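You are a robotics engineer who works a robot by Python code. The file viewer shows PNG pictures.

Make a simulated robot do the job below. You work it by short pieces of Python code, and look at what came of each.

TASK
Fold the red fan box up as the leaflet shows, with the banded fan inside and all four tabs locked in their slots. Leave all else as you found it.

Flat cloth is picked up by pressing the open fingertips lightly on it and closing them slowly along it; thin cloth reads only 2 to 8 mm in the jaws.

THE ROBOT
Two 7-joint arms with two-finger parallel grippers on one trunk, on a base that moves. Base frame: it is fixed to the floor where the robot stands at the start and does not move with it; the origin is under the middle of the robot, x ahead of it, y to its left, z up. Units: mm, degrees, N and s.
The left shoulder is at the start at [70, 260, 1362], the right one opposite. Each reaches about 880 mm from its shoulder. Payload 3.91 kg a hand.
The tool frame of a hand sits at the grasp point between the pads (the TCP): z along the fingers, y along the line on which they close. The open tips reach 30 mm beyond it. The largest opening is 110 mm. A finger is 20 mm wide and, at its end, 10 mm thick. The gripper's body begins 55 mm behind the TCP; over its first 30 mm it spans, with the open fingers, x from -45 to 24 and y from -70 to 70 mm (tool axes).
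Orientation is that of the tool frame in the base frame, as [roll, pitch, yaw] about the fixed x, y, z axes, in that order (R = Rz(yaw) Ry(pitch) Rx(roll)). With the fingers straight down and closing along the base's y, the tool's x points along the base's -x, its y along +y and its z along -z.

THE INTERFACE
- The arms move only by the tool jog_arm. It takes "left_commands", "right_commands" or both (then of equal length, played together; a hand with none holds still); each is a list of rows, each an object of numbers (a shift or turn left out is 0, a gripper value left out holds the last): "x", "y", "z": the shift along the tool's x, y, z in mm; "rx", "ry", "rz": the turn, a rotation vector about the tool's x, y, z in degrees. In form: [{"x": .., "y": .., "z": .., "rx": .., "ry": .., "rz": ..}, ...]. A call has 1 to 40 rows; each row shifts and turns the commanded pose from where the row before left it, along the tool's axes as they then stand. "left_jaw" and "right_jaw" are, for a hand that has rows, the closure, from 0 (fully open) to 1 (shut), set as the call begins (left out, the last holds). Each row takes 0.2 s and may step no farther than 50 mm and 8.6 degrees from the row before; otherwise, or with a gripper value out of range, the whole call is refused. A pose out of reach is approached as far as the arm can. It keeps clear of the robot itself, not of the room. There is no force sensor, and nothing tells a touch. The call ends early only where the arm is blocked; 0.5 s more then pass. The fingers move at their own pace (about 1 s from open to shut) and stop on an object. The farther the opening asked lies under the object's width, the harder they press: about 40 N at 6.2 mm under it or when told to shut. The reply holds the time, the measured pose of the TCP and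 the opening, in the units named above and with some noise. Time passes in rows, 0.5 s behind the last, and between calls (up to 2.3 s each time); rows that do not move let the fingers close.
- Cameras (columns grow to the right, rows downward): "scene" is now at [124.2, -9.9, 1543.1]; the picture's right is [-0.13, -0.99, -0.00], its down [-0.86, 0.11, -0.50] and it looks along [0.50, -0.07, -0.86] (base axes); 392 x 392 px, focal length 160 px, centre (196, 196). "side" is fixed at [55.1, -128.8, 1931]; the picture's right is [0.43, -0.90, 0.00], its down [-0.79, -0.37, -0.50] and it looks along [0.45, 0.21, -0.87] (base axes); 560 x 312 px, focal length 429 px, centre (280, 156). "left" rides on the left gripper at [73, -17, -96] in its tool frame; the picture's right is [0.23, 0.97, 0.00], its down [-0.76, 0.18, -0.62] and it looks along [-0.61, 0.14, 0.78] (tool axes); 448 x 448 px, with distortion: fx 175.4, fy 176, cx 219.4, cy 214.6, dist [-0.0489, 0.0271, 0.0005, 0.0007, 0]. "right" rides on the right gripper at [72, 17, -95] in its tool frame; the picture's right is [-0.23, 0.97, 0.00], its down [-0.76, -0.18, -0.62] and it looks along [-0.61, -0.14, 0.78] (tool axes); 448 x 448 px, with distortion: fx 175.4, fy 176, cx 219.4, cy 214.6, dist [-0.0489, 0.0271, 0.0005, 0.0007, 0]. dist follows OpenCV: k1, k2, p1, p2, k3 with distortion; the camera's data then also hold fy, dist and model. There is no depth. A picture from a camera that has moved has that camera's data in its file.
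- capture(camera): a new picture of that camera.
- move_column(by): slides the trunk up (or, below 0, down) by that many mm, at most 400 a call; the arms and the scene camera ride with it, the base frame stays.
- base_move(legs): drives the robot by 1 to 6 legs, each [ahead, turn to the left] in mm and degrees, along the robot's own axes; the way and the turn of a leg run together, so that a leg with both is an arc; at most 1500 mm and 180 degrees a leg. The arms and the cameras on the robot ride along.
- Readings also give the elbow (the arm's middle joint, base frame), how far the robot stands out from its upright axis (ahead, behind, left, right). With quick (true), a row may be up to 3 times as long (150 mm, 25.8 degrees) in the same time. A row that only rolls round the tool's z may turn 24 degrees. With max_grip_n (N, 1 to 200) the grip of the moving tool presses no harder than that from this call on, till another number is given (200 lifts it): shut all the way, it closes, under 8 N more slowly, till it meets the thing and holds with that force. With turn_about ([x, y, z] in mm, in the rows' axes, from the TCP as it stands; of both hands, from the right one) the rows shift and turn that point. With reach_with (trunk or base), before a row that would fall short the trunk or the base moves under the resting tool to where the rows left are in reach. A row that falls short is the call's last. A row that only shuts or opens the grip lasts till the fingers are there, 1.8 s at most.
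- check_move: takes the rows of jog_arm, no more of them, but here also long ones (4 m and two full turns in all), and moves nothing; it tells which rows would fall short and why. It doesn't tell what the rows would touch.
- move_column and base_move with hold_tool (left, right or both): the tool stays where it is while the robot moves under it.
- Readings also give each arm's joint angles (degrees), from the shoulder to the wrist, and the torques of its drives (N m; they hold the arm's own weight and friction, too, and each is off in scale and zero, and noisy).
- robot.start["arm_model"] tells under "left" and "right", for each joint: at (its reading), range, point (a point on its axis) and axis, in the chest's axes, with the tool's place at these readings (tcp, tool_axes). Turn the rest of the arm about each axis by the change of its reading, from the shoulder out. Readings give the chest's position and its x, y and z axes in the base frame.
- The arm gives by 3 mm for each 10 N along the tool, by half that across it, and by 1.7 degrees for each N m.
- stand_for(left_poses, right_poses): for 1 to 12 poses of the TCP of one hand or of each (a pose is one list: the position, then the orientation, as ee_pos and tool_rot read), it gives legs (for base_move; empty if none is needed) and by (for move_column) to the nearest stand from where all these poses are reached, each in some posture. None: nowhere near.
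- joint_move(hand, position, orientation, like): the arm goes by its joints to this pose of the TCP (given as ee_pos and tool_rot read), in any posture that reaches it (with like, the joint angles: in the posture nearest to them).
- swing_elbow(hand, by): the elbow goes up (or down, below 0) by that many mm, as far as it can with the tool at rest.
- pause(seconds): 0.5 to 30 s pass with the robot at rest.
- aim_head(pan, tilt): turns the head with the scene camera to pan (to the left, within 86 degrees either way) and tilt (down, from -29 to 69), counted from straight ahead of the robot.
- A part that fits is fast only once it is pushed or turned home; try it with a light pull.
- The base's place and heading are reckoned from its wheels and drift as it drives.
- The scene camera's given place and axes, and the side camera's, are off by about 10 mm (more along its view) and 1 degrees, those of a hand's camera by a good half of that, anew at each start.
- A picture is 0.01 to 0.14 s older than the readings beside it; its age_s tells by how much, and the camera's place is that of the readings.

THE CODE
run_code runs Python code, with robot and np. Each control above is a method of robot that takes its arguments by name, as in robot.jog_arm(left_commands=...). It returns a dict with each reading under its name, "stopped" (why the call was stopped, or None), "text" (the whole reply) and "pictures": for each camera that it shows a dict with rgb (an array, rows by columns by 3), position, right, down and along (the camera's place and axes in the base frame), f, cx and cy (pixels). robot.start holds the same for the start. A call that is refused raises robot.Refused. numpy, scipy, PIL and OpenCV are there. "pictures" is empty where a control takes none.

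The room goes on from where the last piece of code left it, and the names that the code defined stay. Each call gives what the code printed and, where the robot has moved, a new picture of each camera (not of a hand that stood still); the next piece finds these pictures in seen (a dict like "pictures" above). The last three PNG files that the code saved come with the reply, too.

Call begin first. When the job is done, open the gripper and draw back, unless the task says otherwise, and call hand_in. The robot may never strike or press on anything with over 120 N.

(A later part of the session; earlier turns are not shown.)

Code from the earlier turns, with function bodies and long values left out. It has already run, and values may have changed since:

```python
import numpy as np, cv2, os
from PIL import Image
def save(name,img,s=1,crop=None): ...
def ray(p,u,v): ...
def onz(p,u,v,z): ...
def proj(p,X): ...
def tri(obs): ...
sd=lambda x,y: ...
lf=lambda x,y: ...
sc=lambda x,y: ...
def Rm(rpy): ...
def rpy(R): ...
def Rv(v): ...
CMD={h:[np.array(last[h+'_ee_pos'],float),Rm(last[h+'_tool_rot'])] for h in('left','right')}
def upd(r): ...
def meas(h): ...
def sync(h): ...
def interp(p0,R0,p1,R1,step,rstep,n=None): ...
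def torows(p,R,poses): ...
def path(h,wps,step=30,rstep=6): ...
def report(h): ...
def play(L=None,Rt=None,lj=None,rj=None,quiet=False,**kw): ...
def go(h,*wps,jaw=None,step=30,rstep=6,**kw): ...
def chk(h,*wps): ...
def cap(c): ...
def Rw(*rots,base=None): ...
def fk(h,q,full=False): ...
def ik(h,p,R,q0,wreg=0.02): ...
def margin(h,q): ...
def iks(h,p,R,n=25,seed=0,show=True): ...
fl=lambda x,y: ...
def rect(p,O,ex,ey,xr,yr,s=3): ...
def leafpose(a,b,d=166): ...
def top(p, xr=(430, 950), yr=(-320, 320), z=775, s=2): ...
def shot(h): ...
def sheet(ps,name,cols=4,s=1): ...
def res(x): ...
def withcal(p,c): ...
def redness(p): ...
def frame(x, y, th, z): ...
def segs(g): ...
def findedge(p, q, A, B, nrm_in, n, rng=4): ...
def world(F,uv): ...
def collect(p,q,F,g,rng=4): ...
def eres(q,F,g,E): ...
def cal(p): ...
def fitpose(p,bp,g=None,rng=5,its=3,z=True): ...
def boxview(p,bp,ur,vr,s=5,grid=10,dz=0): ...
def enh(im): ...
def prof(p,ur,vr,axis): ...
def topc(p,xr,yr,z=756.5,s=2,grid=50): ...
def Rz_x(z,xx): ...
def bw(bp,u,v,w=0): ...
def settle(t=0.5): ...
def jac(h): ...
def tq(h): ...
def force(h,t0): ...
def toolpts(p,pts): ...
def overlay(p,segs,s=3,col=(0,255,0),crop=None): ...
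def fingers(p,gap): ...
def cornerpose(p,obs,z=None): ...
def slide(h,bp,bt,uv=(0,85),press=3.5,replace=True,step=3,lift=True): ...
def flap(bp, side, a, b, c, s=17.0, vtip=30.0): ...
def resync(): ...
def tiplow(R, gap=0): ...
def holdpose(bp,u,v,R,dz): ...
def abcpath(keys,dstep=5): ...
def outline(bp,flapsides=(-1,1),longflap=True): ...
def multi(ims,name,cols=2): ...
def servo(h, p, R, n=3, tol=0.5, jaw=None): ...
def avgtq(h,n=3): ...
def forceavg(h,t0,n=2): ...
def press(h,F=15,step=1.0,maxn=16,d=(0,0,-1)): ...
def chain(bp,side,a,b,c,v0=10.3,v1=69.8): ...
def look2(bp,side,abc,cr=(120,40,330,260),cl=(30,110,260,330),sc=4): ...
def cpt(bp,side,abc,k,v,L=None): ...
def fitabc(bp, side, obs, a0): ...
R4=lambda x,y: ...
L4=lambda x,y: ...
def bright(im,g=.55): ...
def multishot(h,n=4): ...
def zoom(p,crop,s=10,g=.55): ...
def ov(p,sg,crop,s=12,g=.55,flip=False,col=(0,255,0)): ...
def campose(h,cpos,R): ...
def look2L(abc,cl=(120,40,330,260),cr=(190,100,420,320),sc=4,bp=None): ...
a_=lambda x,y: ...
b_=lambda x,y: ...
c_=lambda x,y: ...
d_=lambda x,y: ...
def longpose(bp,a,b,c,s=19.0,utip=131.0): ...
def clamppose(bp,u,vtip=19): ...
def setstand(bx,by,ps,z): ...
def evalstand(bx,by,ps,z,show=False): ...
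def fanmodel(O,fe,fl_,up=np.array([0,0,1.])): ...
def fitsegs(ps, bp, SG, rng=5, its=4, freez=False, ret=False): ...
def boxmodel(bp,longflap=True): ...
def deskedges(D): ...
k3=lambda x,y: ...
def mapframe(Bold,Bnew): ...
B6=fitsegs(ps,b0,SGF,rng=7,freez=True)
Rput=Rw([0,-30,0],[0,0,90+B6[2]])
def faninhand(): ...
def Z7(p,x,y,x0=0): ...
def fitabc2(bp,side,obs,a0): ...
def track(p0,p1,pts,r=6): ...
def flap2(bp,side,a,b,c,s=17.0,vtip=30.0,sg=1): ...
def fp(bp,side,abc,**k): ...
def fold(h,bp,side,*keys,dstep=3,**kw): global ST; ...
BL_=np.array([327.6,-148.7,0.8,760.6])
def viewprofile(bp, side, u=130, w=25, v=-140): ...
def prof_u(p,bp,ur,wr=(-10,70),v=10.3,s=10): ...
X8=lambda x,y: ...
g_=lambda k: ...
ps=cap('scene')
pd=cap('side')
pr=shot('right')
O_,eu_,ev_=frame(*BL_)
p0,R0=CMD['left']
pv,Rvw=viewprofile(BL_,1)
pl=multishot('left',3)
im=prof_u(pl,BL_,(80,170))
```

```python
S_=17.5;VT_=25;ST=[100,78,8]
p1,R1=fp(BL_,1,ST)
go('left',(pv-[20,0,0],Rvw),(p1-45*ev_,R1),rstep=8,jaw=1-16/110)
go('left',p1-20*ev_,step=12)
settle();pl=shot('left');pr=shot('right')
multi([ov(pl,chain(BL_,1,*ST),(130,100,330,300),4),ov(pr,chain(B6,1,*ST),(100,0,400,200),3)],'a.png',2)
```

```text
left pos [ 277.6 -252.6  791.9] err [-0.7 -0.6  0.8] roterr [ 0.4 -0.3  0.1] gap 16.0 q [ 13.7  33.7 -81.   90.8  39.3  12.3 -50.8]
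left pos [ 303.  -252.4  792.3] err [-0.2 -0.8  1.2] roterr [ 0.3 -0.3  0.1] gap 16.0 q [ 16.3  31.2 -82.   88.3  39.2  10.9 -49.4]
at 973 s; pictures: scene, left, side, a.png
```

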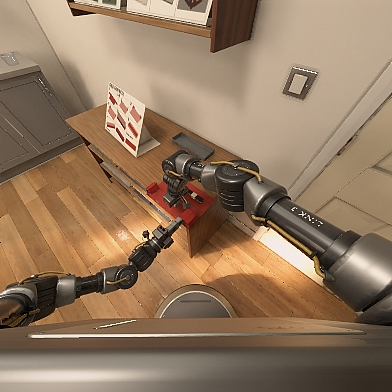

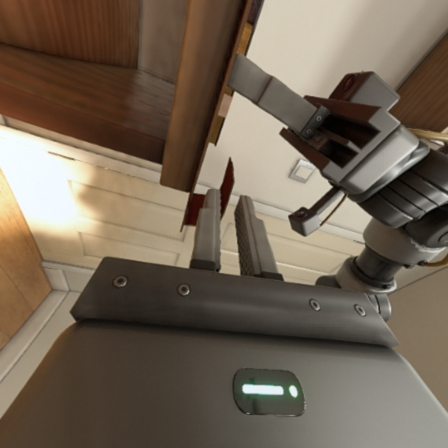

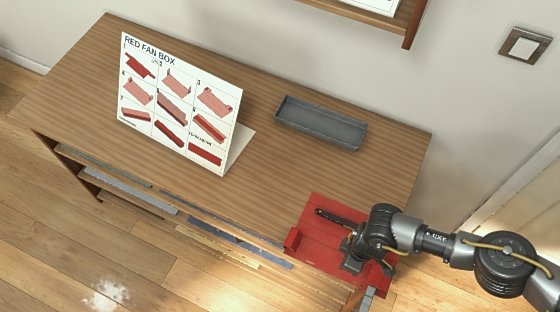

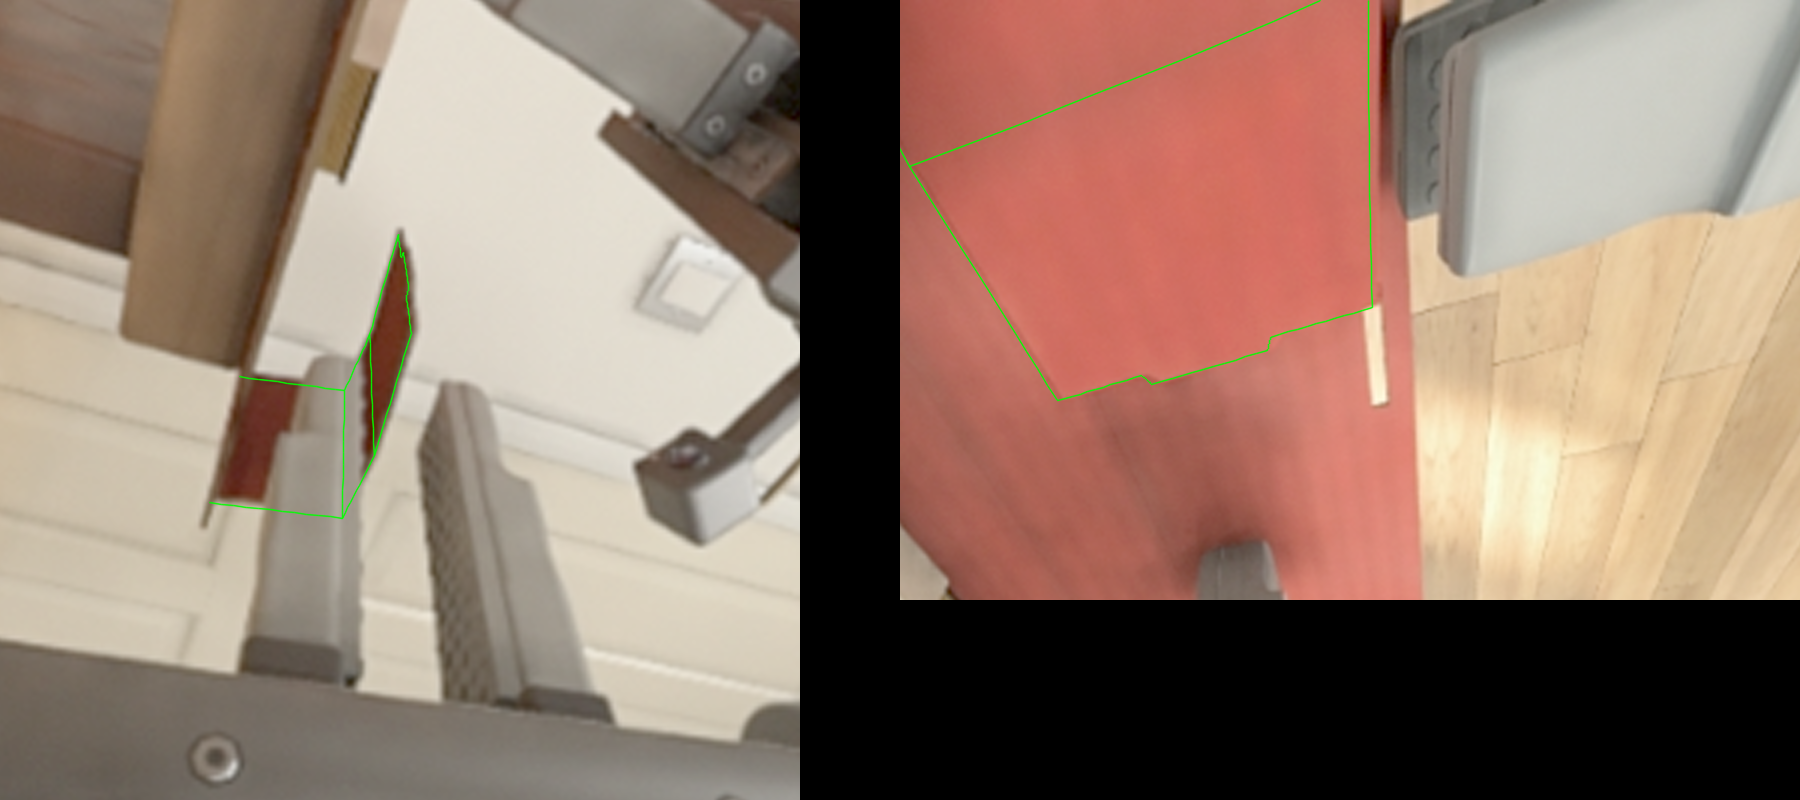

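```python
go('left',p1,step=10)
go('left',p1,jaw=1,max_grip_n=25);settle(1.0);report('left')
fold('left',BL_,1,(94,81,20))
fold('left',BL_,1,(93,81,60))
fold('left',BL_,1,(92,81,95))
pl=multishot('left',2);pr=multishot('right',2)
multi([ov(pl,chain(BL_,1,*ST)+outline(BL_,(),False),(130,100,330,300),4),ov(pr,chain(B6,1,*ST)+outline(B6,(),False),(60,0,360,200),3)],'a.png',2)
```

```text
left pos [ 321.7 -250.4  791.1] err [-1.5  1.  -0. ] roterr [ 0.2 -0.3  0.1] gap 16.0 q [ 17.7  29.  -81.4  86.   37.8  10.3 -48.7]
left pos [ 322.  -250.4  791.3] err [-1.2  1.   0.2] roterr [ 0.1 -0.1  0.2] gap 0.8 q [ 17.8  29.1 -81.3  86.2  37.7  10.1 -48.7]
left pos [ 322.  -250.5  791.3] err [-1.2  0.9  0.2] roterr [ 0.1 -0.1  0.2] gap 0.8 q [ 17.8  29.1 -81.3  86.2  37.7  10.  -48.7]
[94, 81, 20] dev [-1.4  0.4 -0.5] [0.4 0.1 0.1] gap 0.8 q [ 16.5  28.7 -79.5  86.6  36.2  10.2 -41.4]
[93, 81, 60] dev [-0.2 -0.2 -0.3] [ 0.4 -0.1  0.2] gap 0.8 q [ 11.2  26.4 -70.5  85.4  29.2  13.5  -7.1]
[92, 81, 95] dev [-0.2 -0.1  1. ] [ 0.5 -0.1  0.1] gap 0.8 q [  7.5  24.6 -64.5  86.1  24.   14.3  22.6]
at 985 s; pictures: scene, left, side, a.png
```

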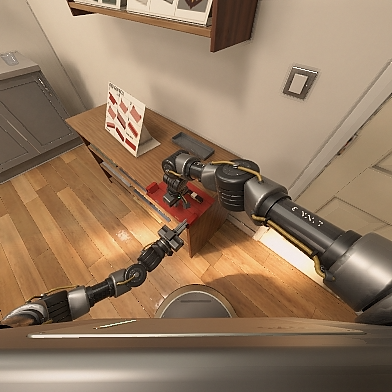

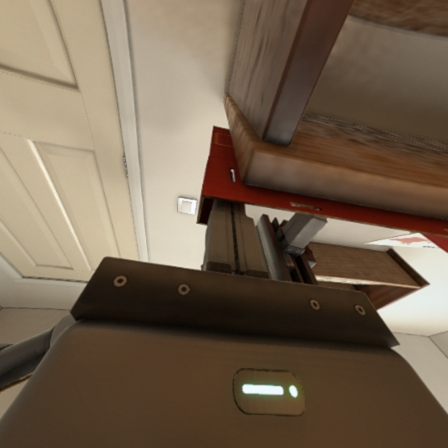

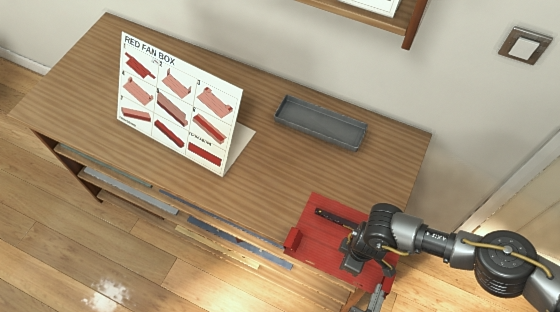

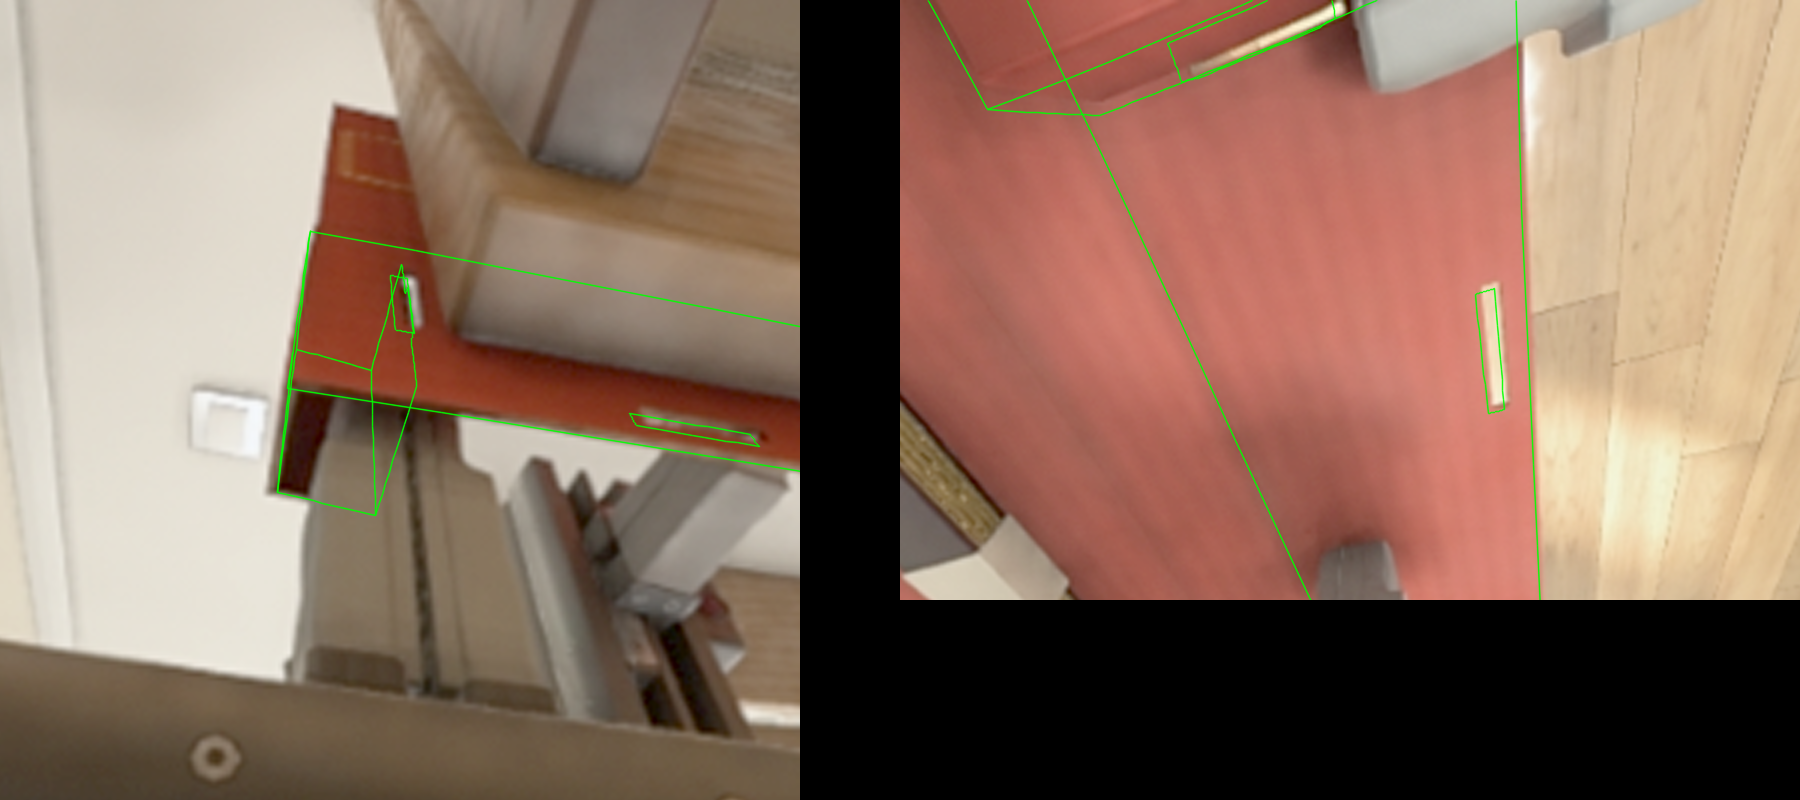

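```python
ims=[zoom(pr,(110,0,230,60),7,.8),zoom(pl,(200,150,270,220),7,.5)]
t0=avgtq('left',2)
fold('left',BL_,1,(91,89,90));print(forceavg('left',t0))
pl=multishot('left',2);pr=multishot('right',2)
ims+=[zoom(pr,(110,0,230,60),7,.8),zoom(pl,(200,150,270,220),7,.5)]
multi(ims,'a.png',2)
```

```text
[91, 89, 90] dev [-0.9  2.3  1.9] [ 0.4 -0.1  0.1] gap 0.8 q [  7.2  24.3 -63.9  85.8  23.6  14.6  24.4]
[-0.4  0.9  2.9]
at 988 s; pictures: scene, left, side, a.png
```

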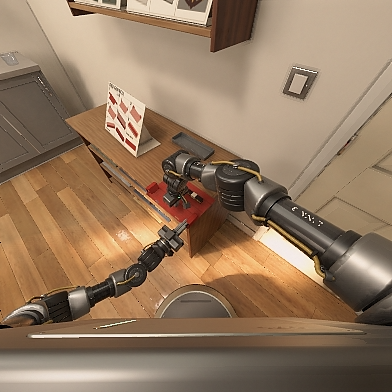

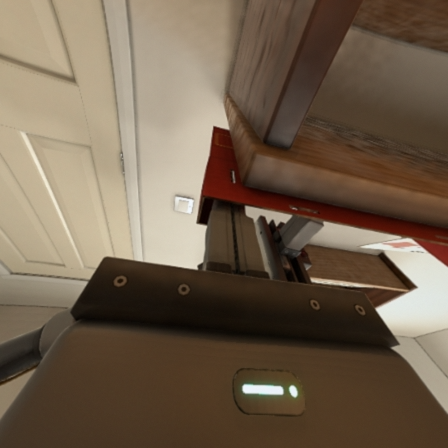

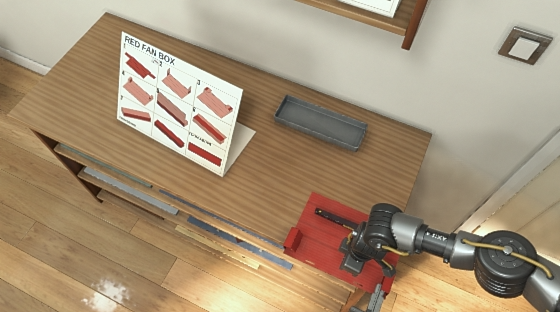

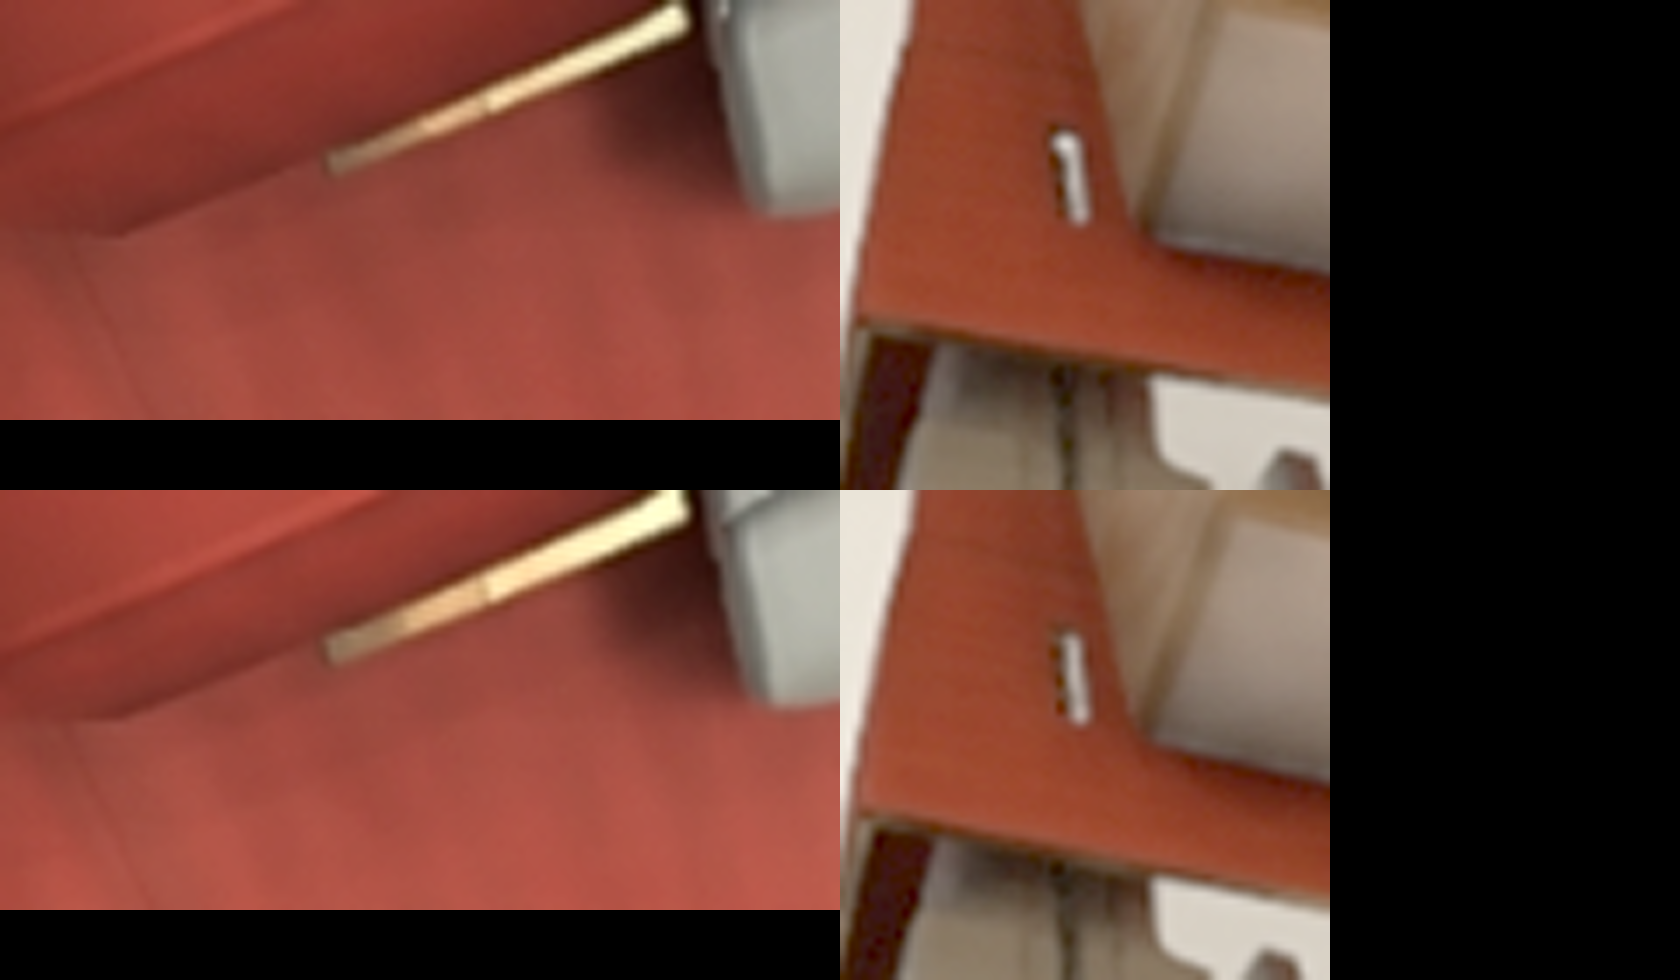

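```python
ims=[]
for d in [(-1.5,0),(-1.5,-1.5),(-3,-1.5),(-5,-1.5)]:
    p,R=fp(BL_,1,ST);go('left',p+d[0]*eu_+[0,0,d[1]],quiet=True);f=forceavg('left',t0);print(d,f,meas('left')[0]-p)
    pl=multishot('left',2);pr=multishot('right',2)
    ims+=[zoom(pr,(110,0,230,60),7,.8),zoom(pl,(200,155,270,215),7,.5)]
multi(ims,'a.png',2)
```

```text
(-1.5, 0) [-0.4 -1.6  2.5] [-0.1  1.4  2.8]
(-1.5, -1.5) [-0.9 -1.3  4.5] [-0.1  1.4  2.7]
(-3, -1.5) [-3.  -2.3  7.1] [0.  1.5 2.6]
(-5, -1.5) [-1.7 -5.4  6.5] [0.  1.9 2.6]
at 993 s; pictures: scene, left, side, a.png
```

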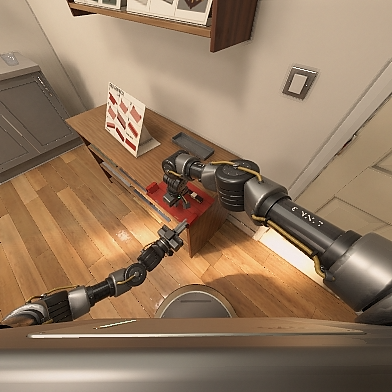

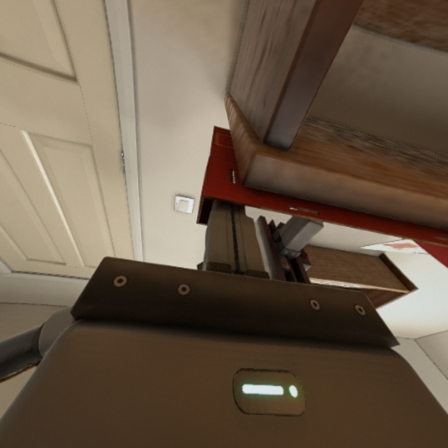

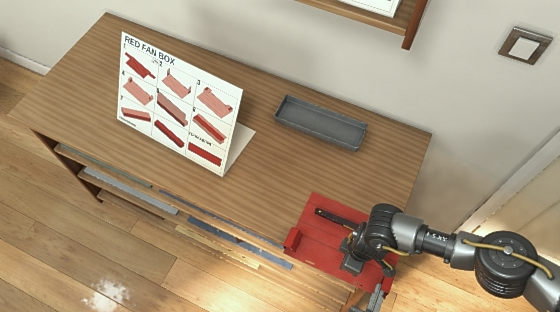

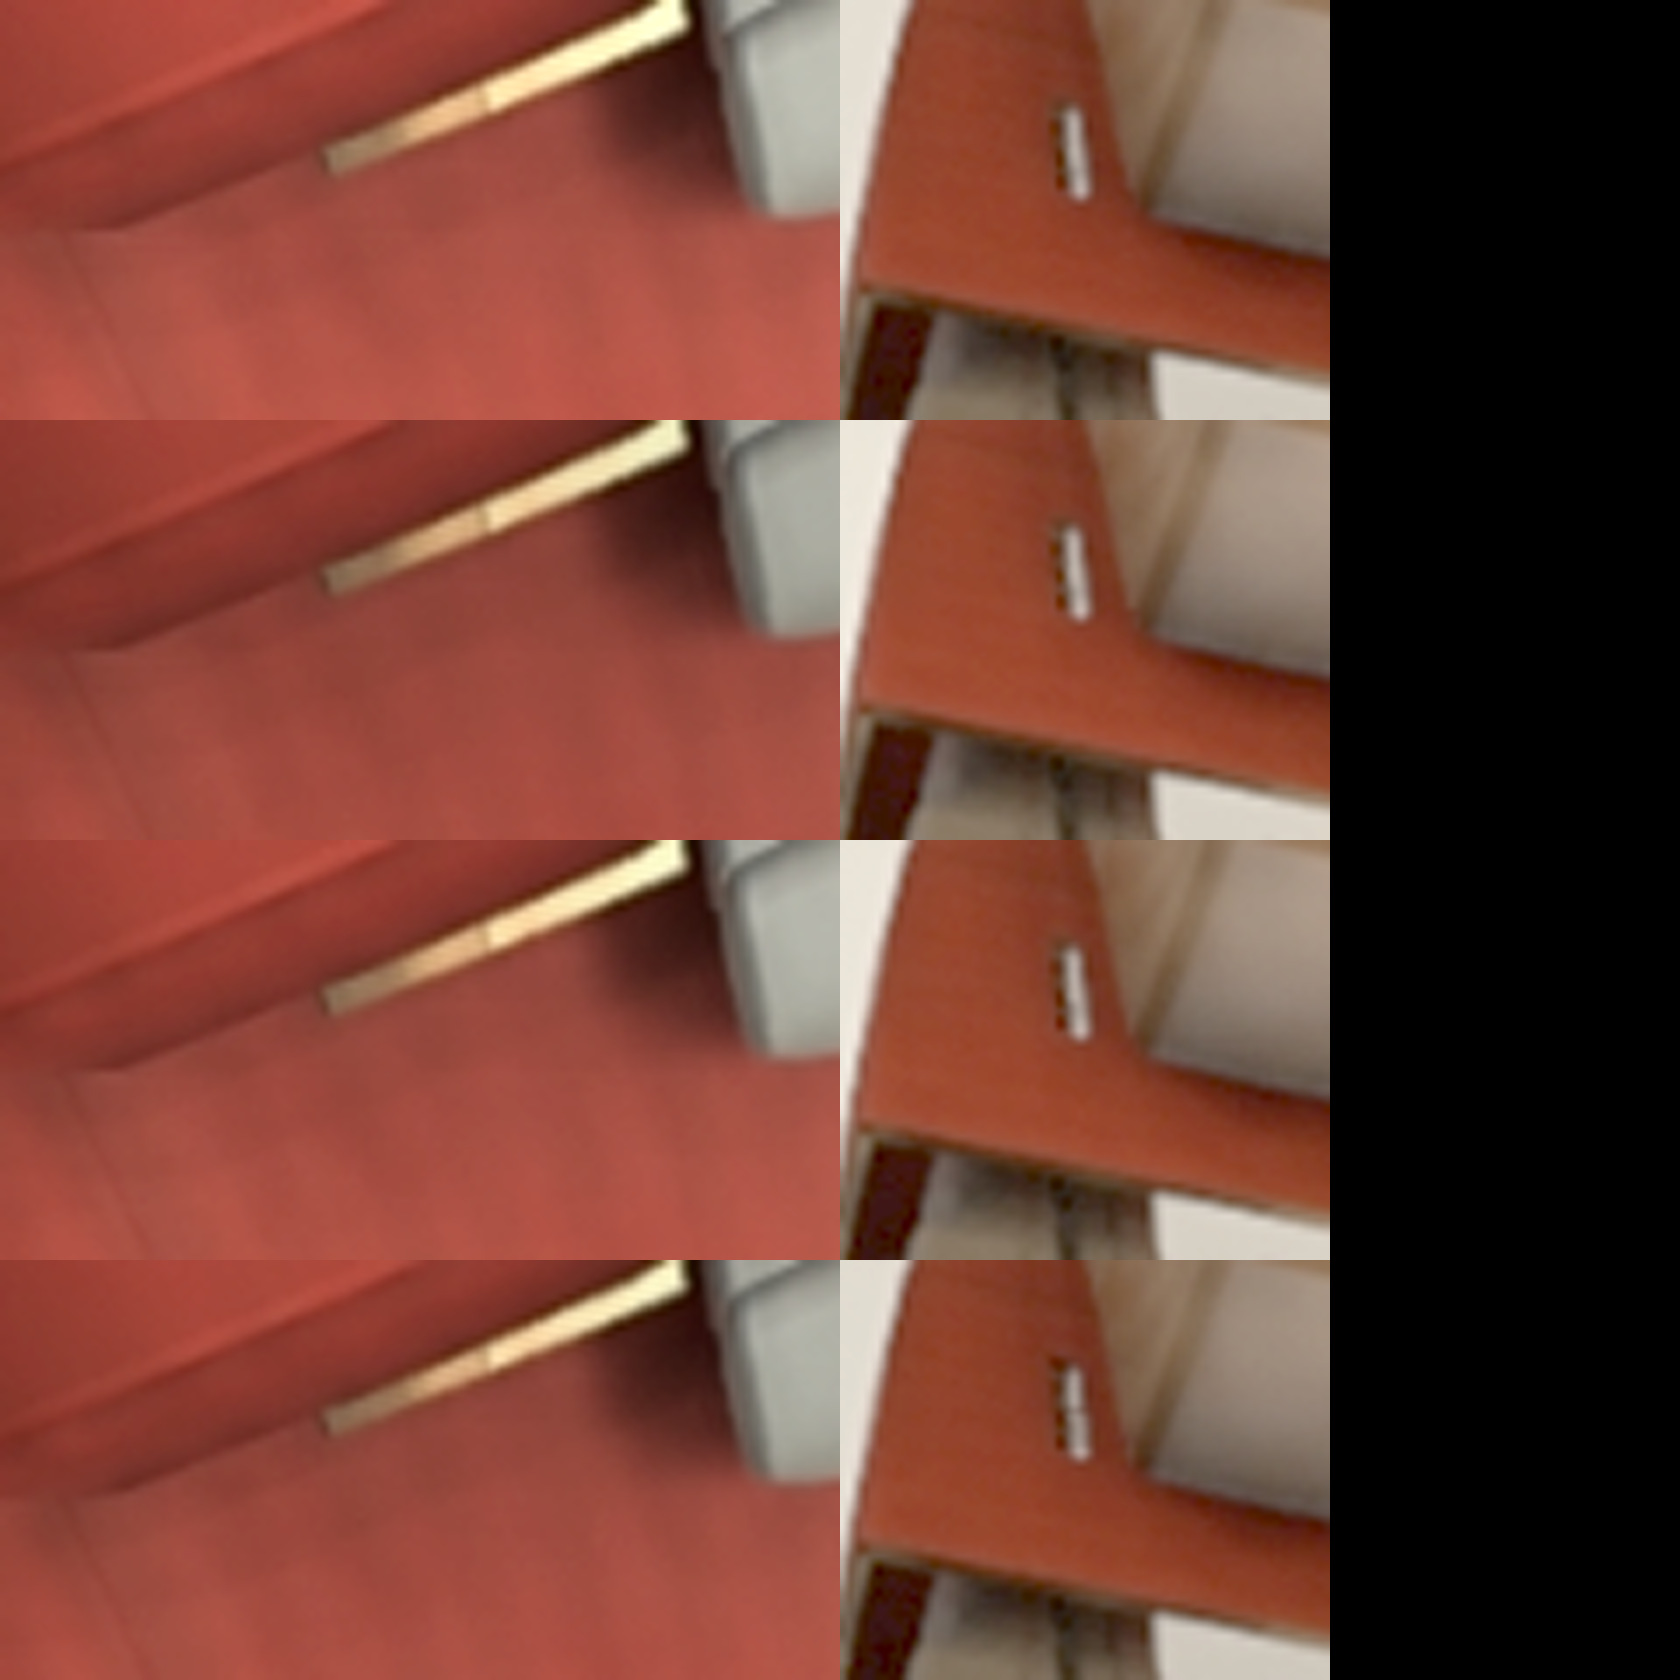

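```python
p,R=fp(BL_,1,ST);go('left',p-1.5*eu_+[0,0,0],quiet=True)
go('left',CMD['left'][0],jaw=1-9/110);settle(1)
pl=multishot('left',2);pr=multishot('right',2)
ims=[zoom(pr,(110,0,230,60),7,.8),zoom(pl,(200,155,270,215),7,.5)]
go('left',CMD['left'][0]-45*ev_,step=8);settle(1)
pl=multishot('left',2);pr=multishot('right',2)
ims+=[zoom(pr,(110,0,230,60),7,.8),zoom(pl,(200,175,270,235),7,.5)]
multi(ims,'a.png',2)
pv,Rvw=viewprofile(BL_,1)
go('left',(pv-[20,0,0],Rvw),(pv,Rvw),rstep=8);settle(1)
pl=multishot('left',3)
Image.fromarray(prof_u(pl,BL_,(80,170))).save('b.png')
```

```text
left pos [ 324.  -271.4  777.6] err [0.5 1.2 2.4] roterr [ 0.3 -0.  -0.1] gap 9.5 q [  7.4  24.4 -63.8  85.6  23.2  14.9  24.7]
left pos [ 278.2 -273.1  775.9] err [-0.3  0.1  0.7] roterr [ 0.3 -0.1 -0.1] gap 9.5 q [  3.   29.1 -63.6  90.   24.8  16.8  24. ]
left pos [ 284.5 -263.3  859. ] err [-0.7 -1.   0.4] roterr [ 0.4 -0.1 -0.1] gap 9.5 q [  5.3  35.2 -62.9 107.2  23.4   3.4  23.2]
at 1001 s; pictures: scene, left, side, a.png, b.png
```

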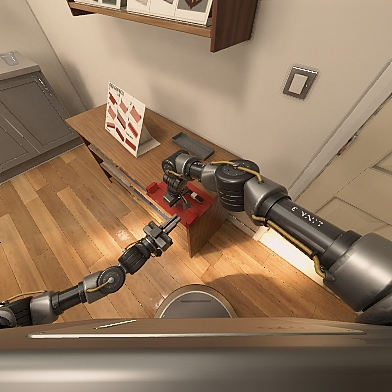

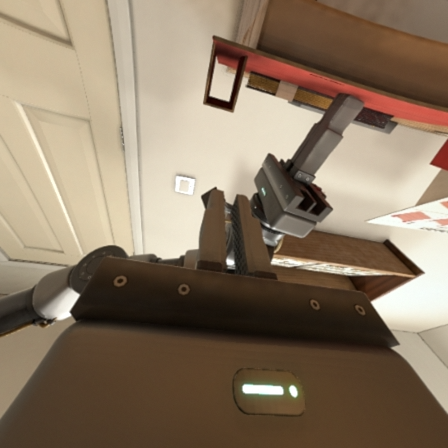

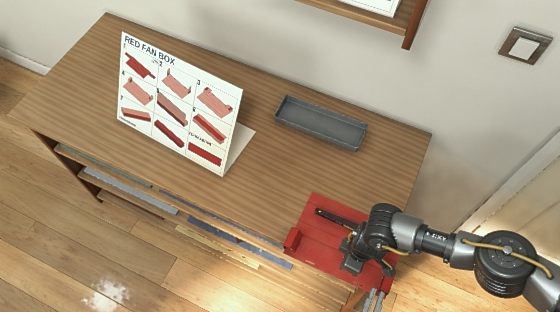

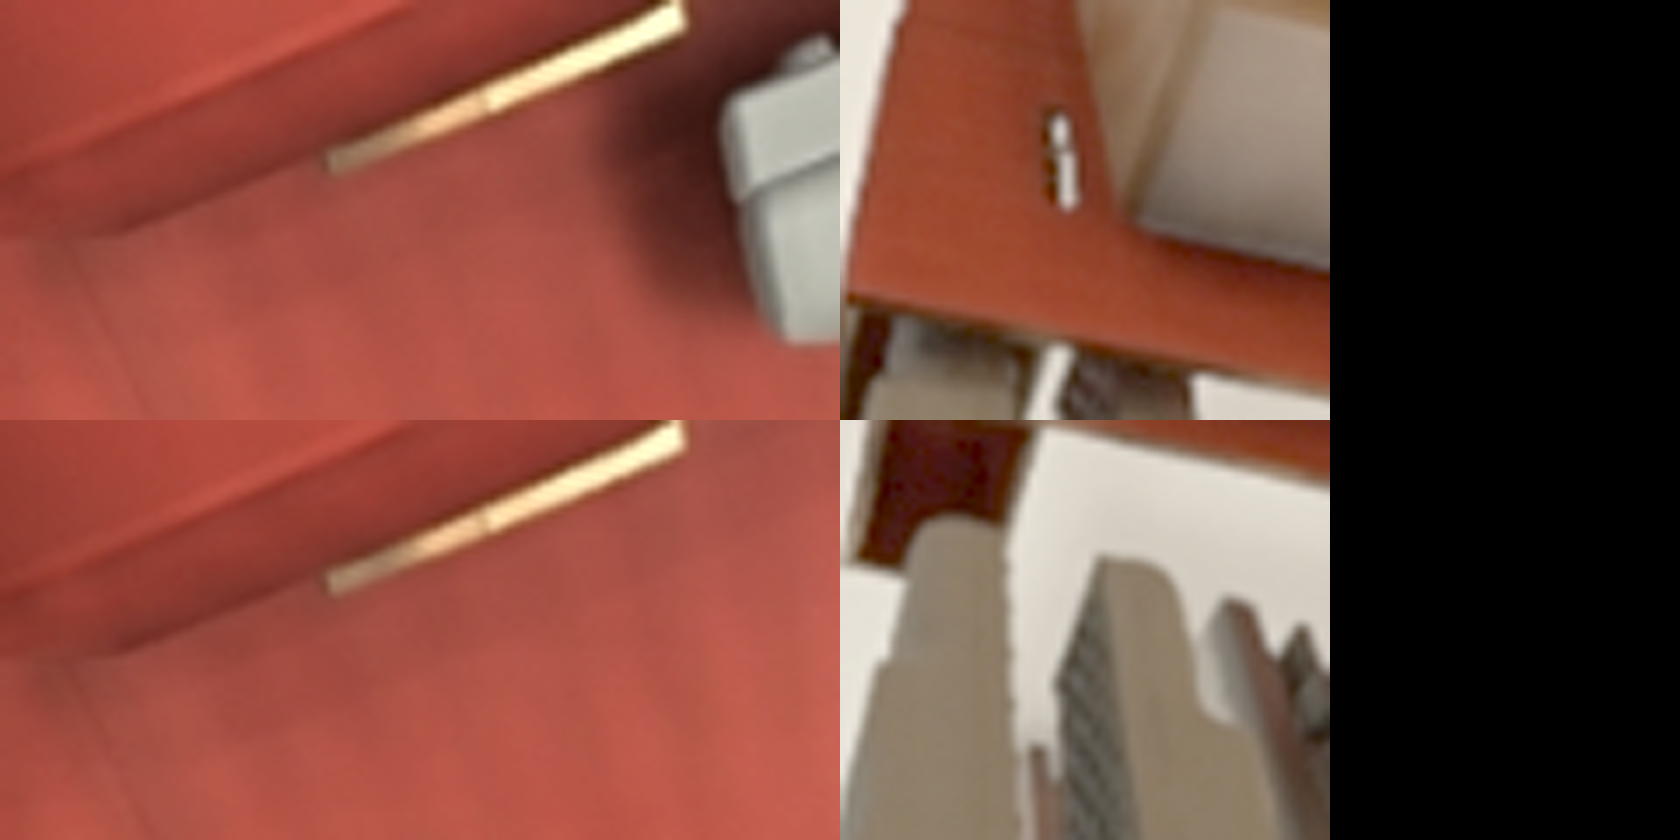

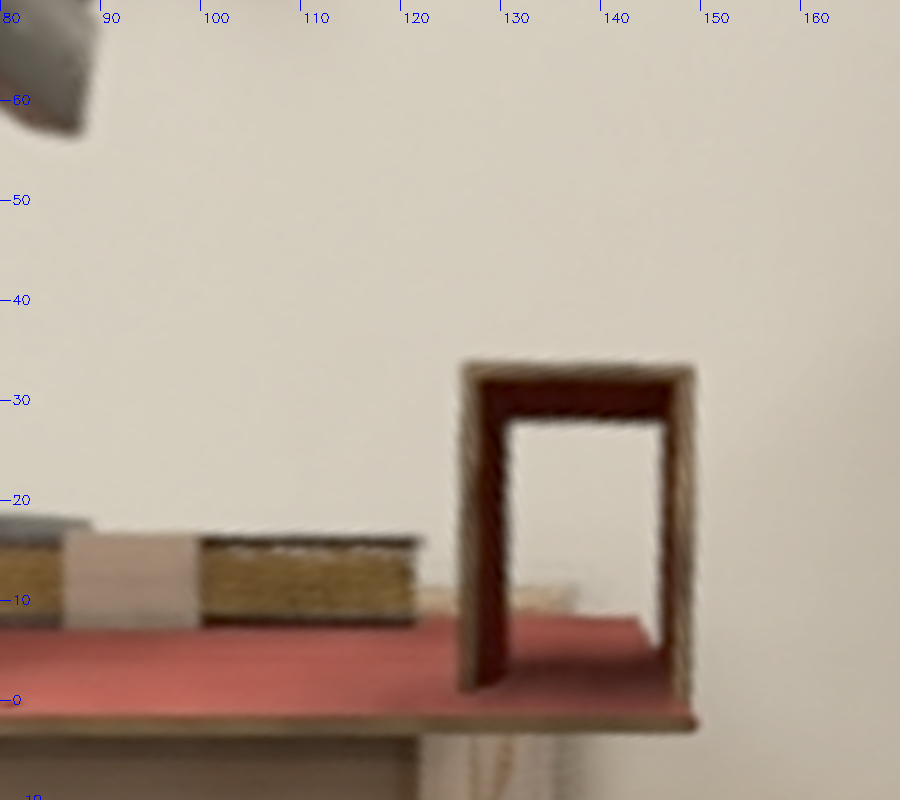

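```python
go('right',CMD['right'][0]+[0,0,20],step=6)
pH,RH=holdpose(B6,-35,52,Rput,8)
print(pH)
chk('right',(pH+[0,0,25],RH),(pH,RH))
pv2,Rv2=viewprofile(BL_,-1)
chk('left',(pv-[30,0,0],Rvw),(pv2-[30,0,0],Rv2),(pv2,Rv2))
```

```text
right pos [ 380.7 -171.   805.5] err [ 0.3 -0.1  0.2] roterr [0.3 0.  0.1] gap 0.1 q [  70.8  -18.2 -100.1   36.5  -64.8   -8.7   96.4]
[ 379.6 -118.   800.2]
every row is in reach
every row is in reach
at 1002 s; pictures: scene, right, left, side
```

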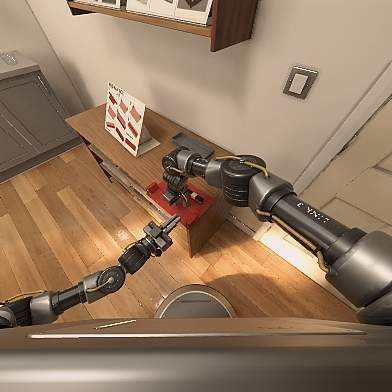

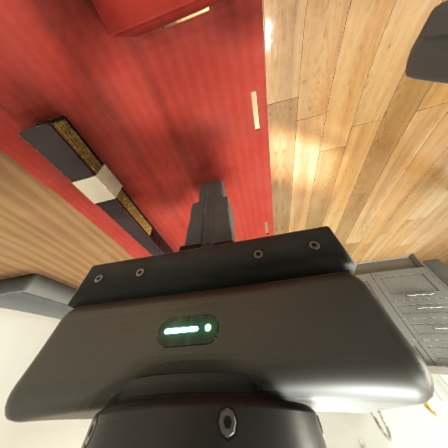

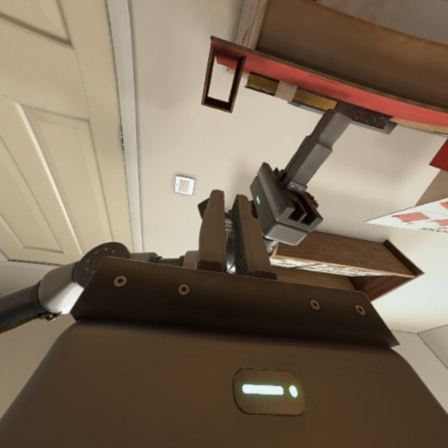

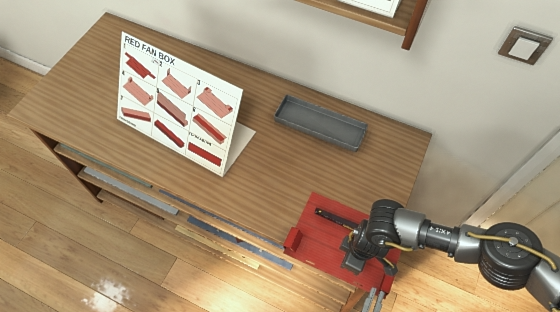

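```python
go('right',(pH+[0,0,25],RH),(pH,RH),step=15)
go('left',(pv-[30,0,0],Rvw),(pv2-[30,0,0],Rv2),(pv2,Rv2));settle(1)
pl=multishot('left',3);pr=multishot('right',3)
multi([prof_u(pl,BL_,(-170,-80)),ov(pr,boxmodel(B6),(75,20,375,290),3)],'a.png',2)
```

```text
right pos [ 377.4 -117.1  798.7] err [-2.2  0.9 -1.5] roterr [ 0.1  0.2 -0.2] gap 0.1 q [  66.6  -10.2 -100.5   49.9  -39.4  -17.3   93.1]
left pos [282.7  -2.7 861.1] err [ 1.1 -0.4  2.5] roterr [ 0.2 -0.   0. ] gap 9.5 q [ 22.7  43.8 -53.7  77.   10.   27.4  48.6]
at 1008 s; pictures: scene, right, left, side, a.png
```

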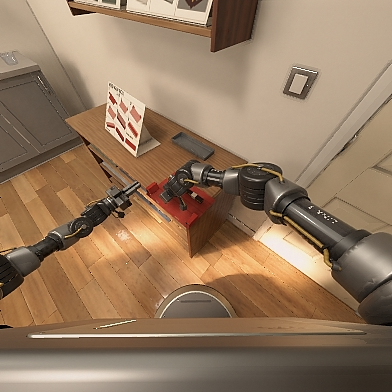

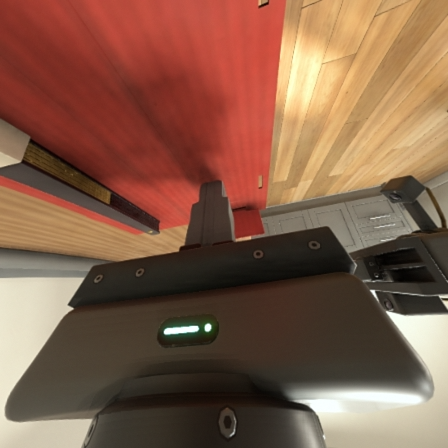

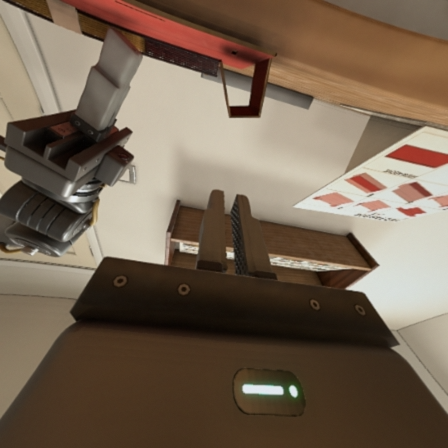

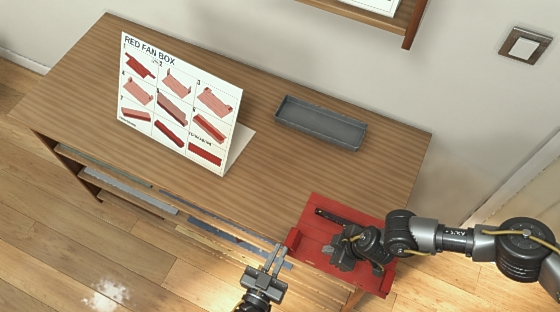

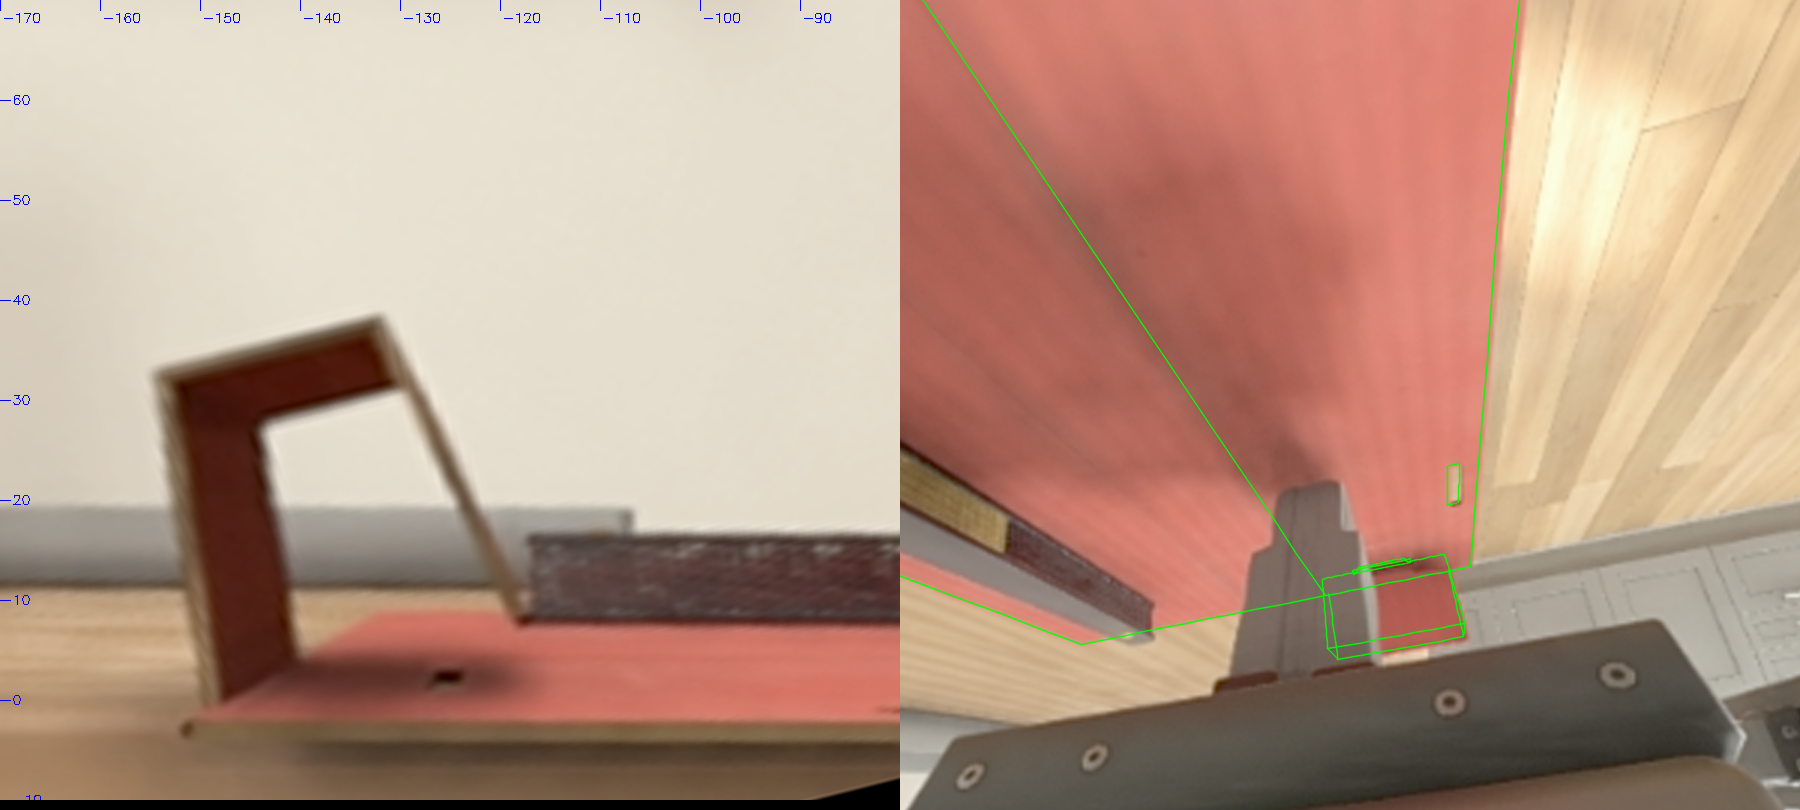

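```python
go('right',pH-[0,0,5],quiet=True)
tr0=press('right',F=14,step=1.5,maxn=10)
S_=15;VT_=21.5;ST=[82,83.5,78.5];OFF=np.zeros(3)
p1,R1=fp(BL_,-1,ST)
go('left',(pv2-[20,0,0],Rv2),(p1-45*ev_,R1),rstep=8,jaw=1-13/110)
go('left',p1-16*ev_,step=12)
settle();pl=multishot('left',2);pr=multishot('right',2)
multi([ov(pl,chain(BL_,-1,*ST),(150,130,310,290),5),ov(pr,chain(B6,-1,*ST),(200,170,320,270),8)],'a.png',2)
CMD_save=[c.copy() for c in CMD['left']]
seq=[fp(BL_,-1,k) for k in [(88,76,80),(92,66,15),(120,50,5),(137,42,1),(105,65,3),(93,107,0),(93,82,20),(93,82,95)]]
chk('left',*seq)
```

```text
[ 379.6 -118.   793.7] [ 379.1 -116.1  792.9] [-0.2 -0.9  2.2]
[ 379.6 -118.   792.2] [ 378.3 -116.1  792.2] [1.  1.2 2.1]
[ 379.6 -118.   790.7] [ 378.3 -116.1  792.1] [ 0.7 -2.2  7.2]
[ 379.6 -118.   789.2] [ 378.3 -116.1  792. ] [ 0.5 -3.2  9. ]
[ 379.6 -118.   787.7] [ 378.3 -116.2  791.9] [ 1.1 -0.8 11. ]
[ 379.6 -118.   786.2] [ 378.3 -116.2  791.8] [ 0.7 -3.2 14.2]
left pos [271.8 -24.4 786.2] err [-0.5 -0.7  0.9] roterr [ 0.2 -0.3 -0.1] gap 12.5 q [ 17.9  35.3 -48.   63.6   5.7  37.8  66. ]
left pos [299.4 -23.6 786.8] err [-1.9 -0.3  1.5] roterr [ 0.2 -0.3 -0. ] gap 12.5 q [ 21.   32.2 -48.8  60.2   4.4  37.4  65.4]
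every row is in reach
at 1019 s; pictures: scene, right, left, side, a.png
```

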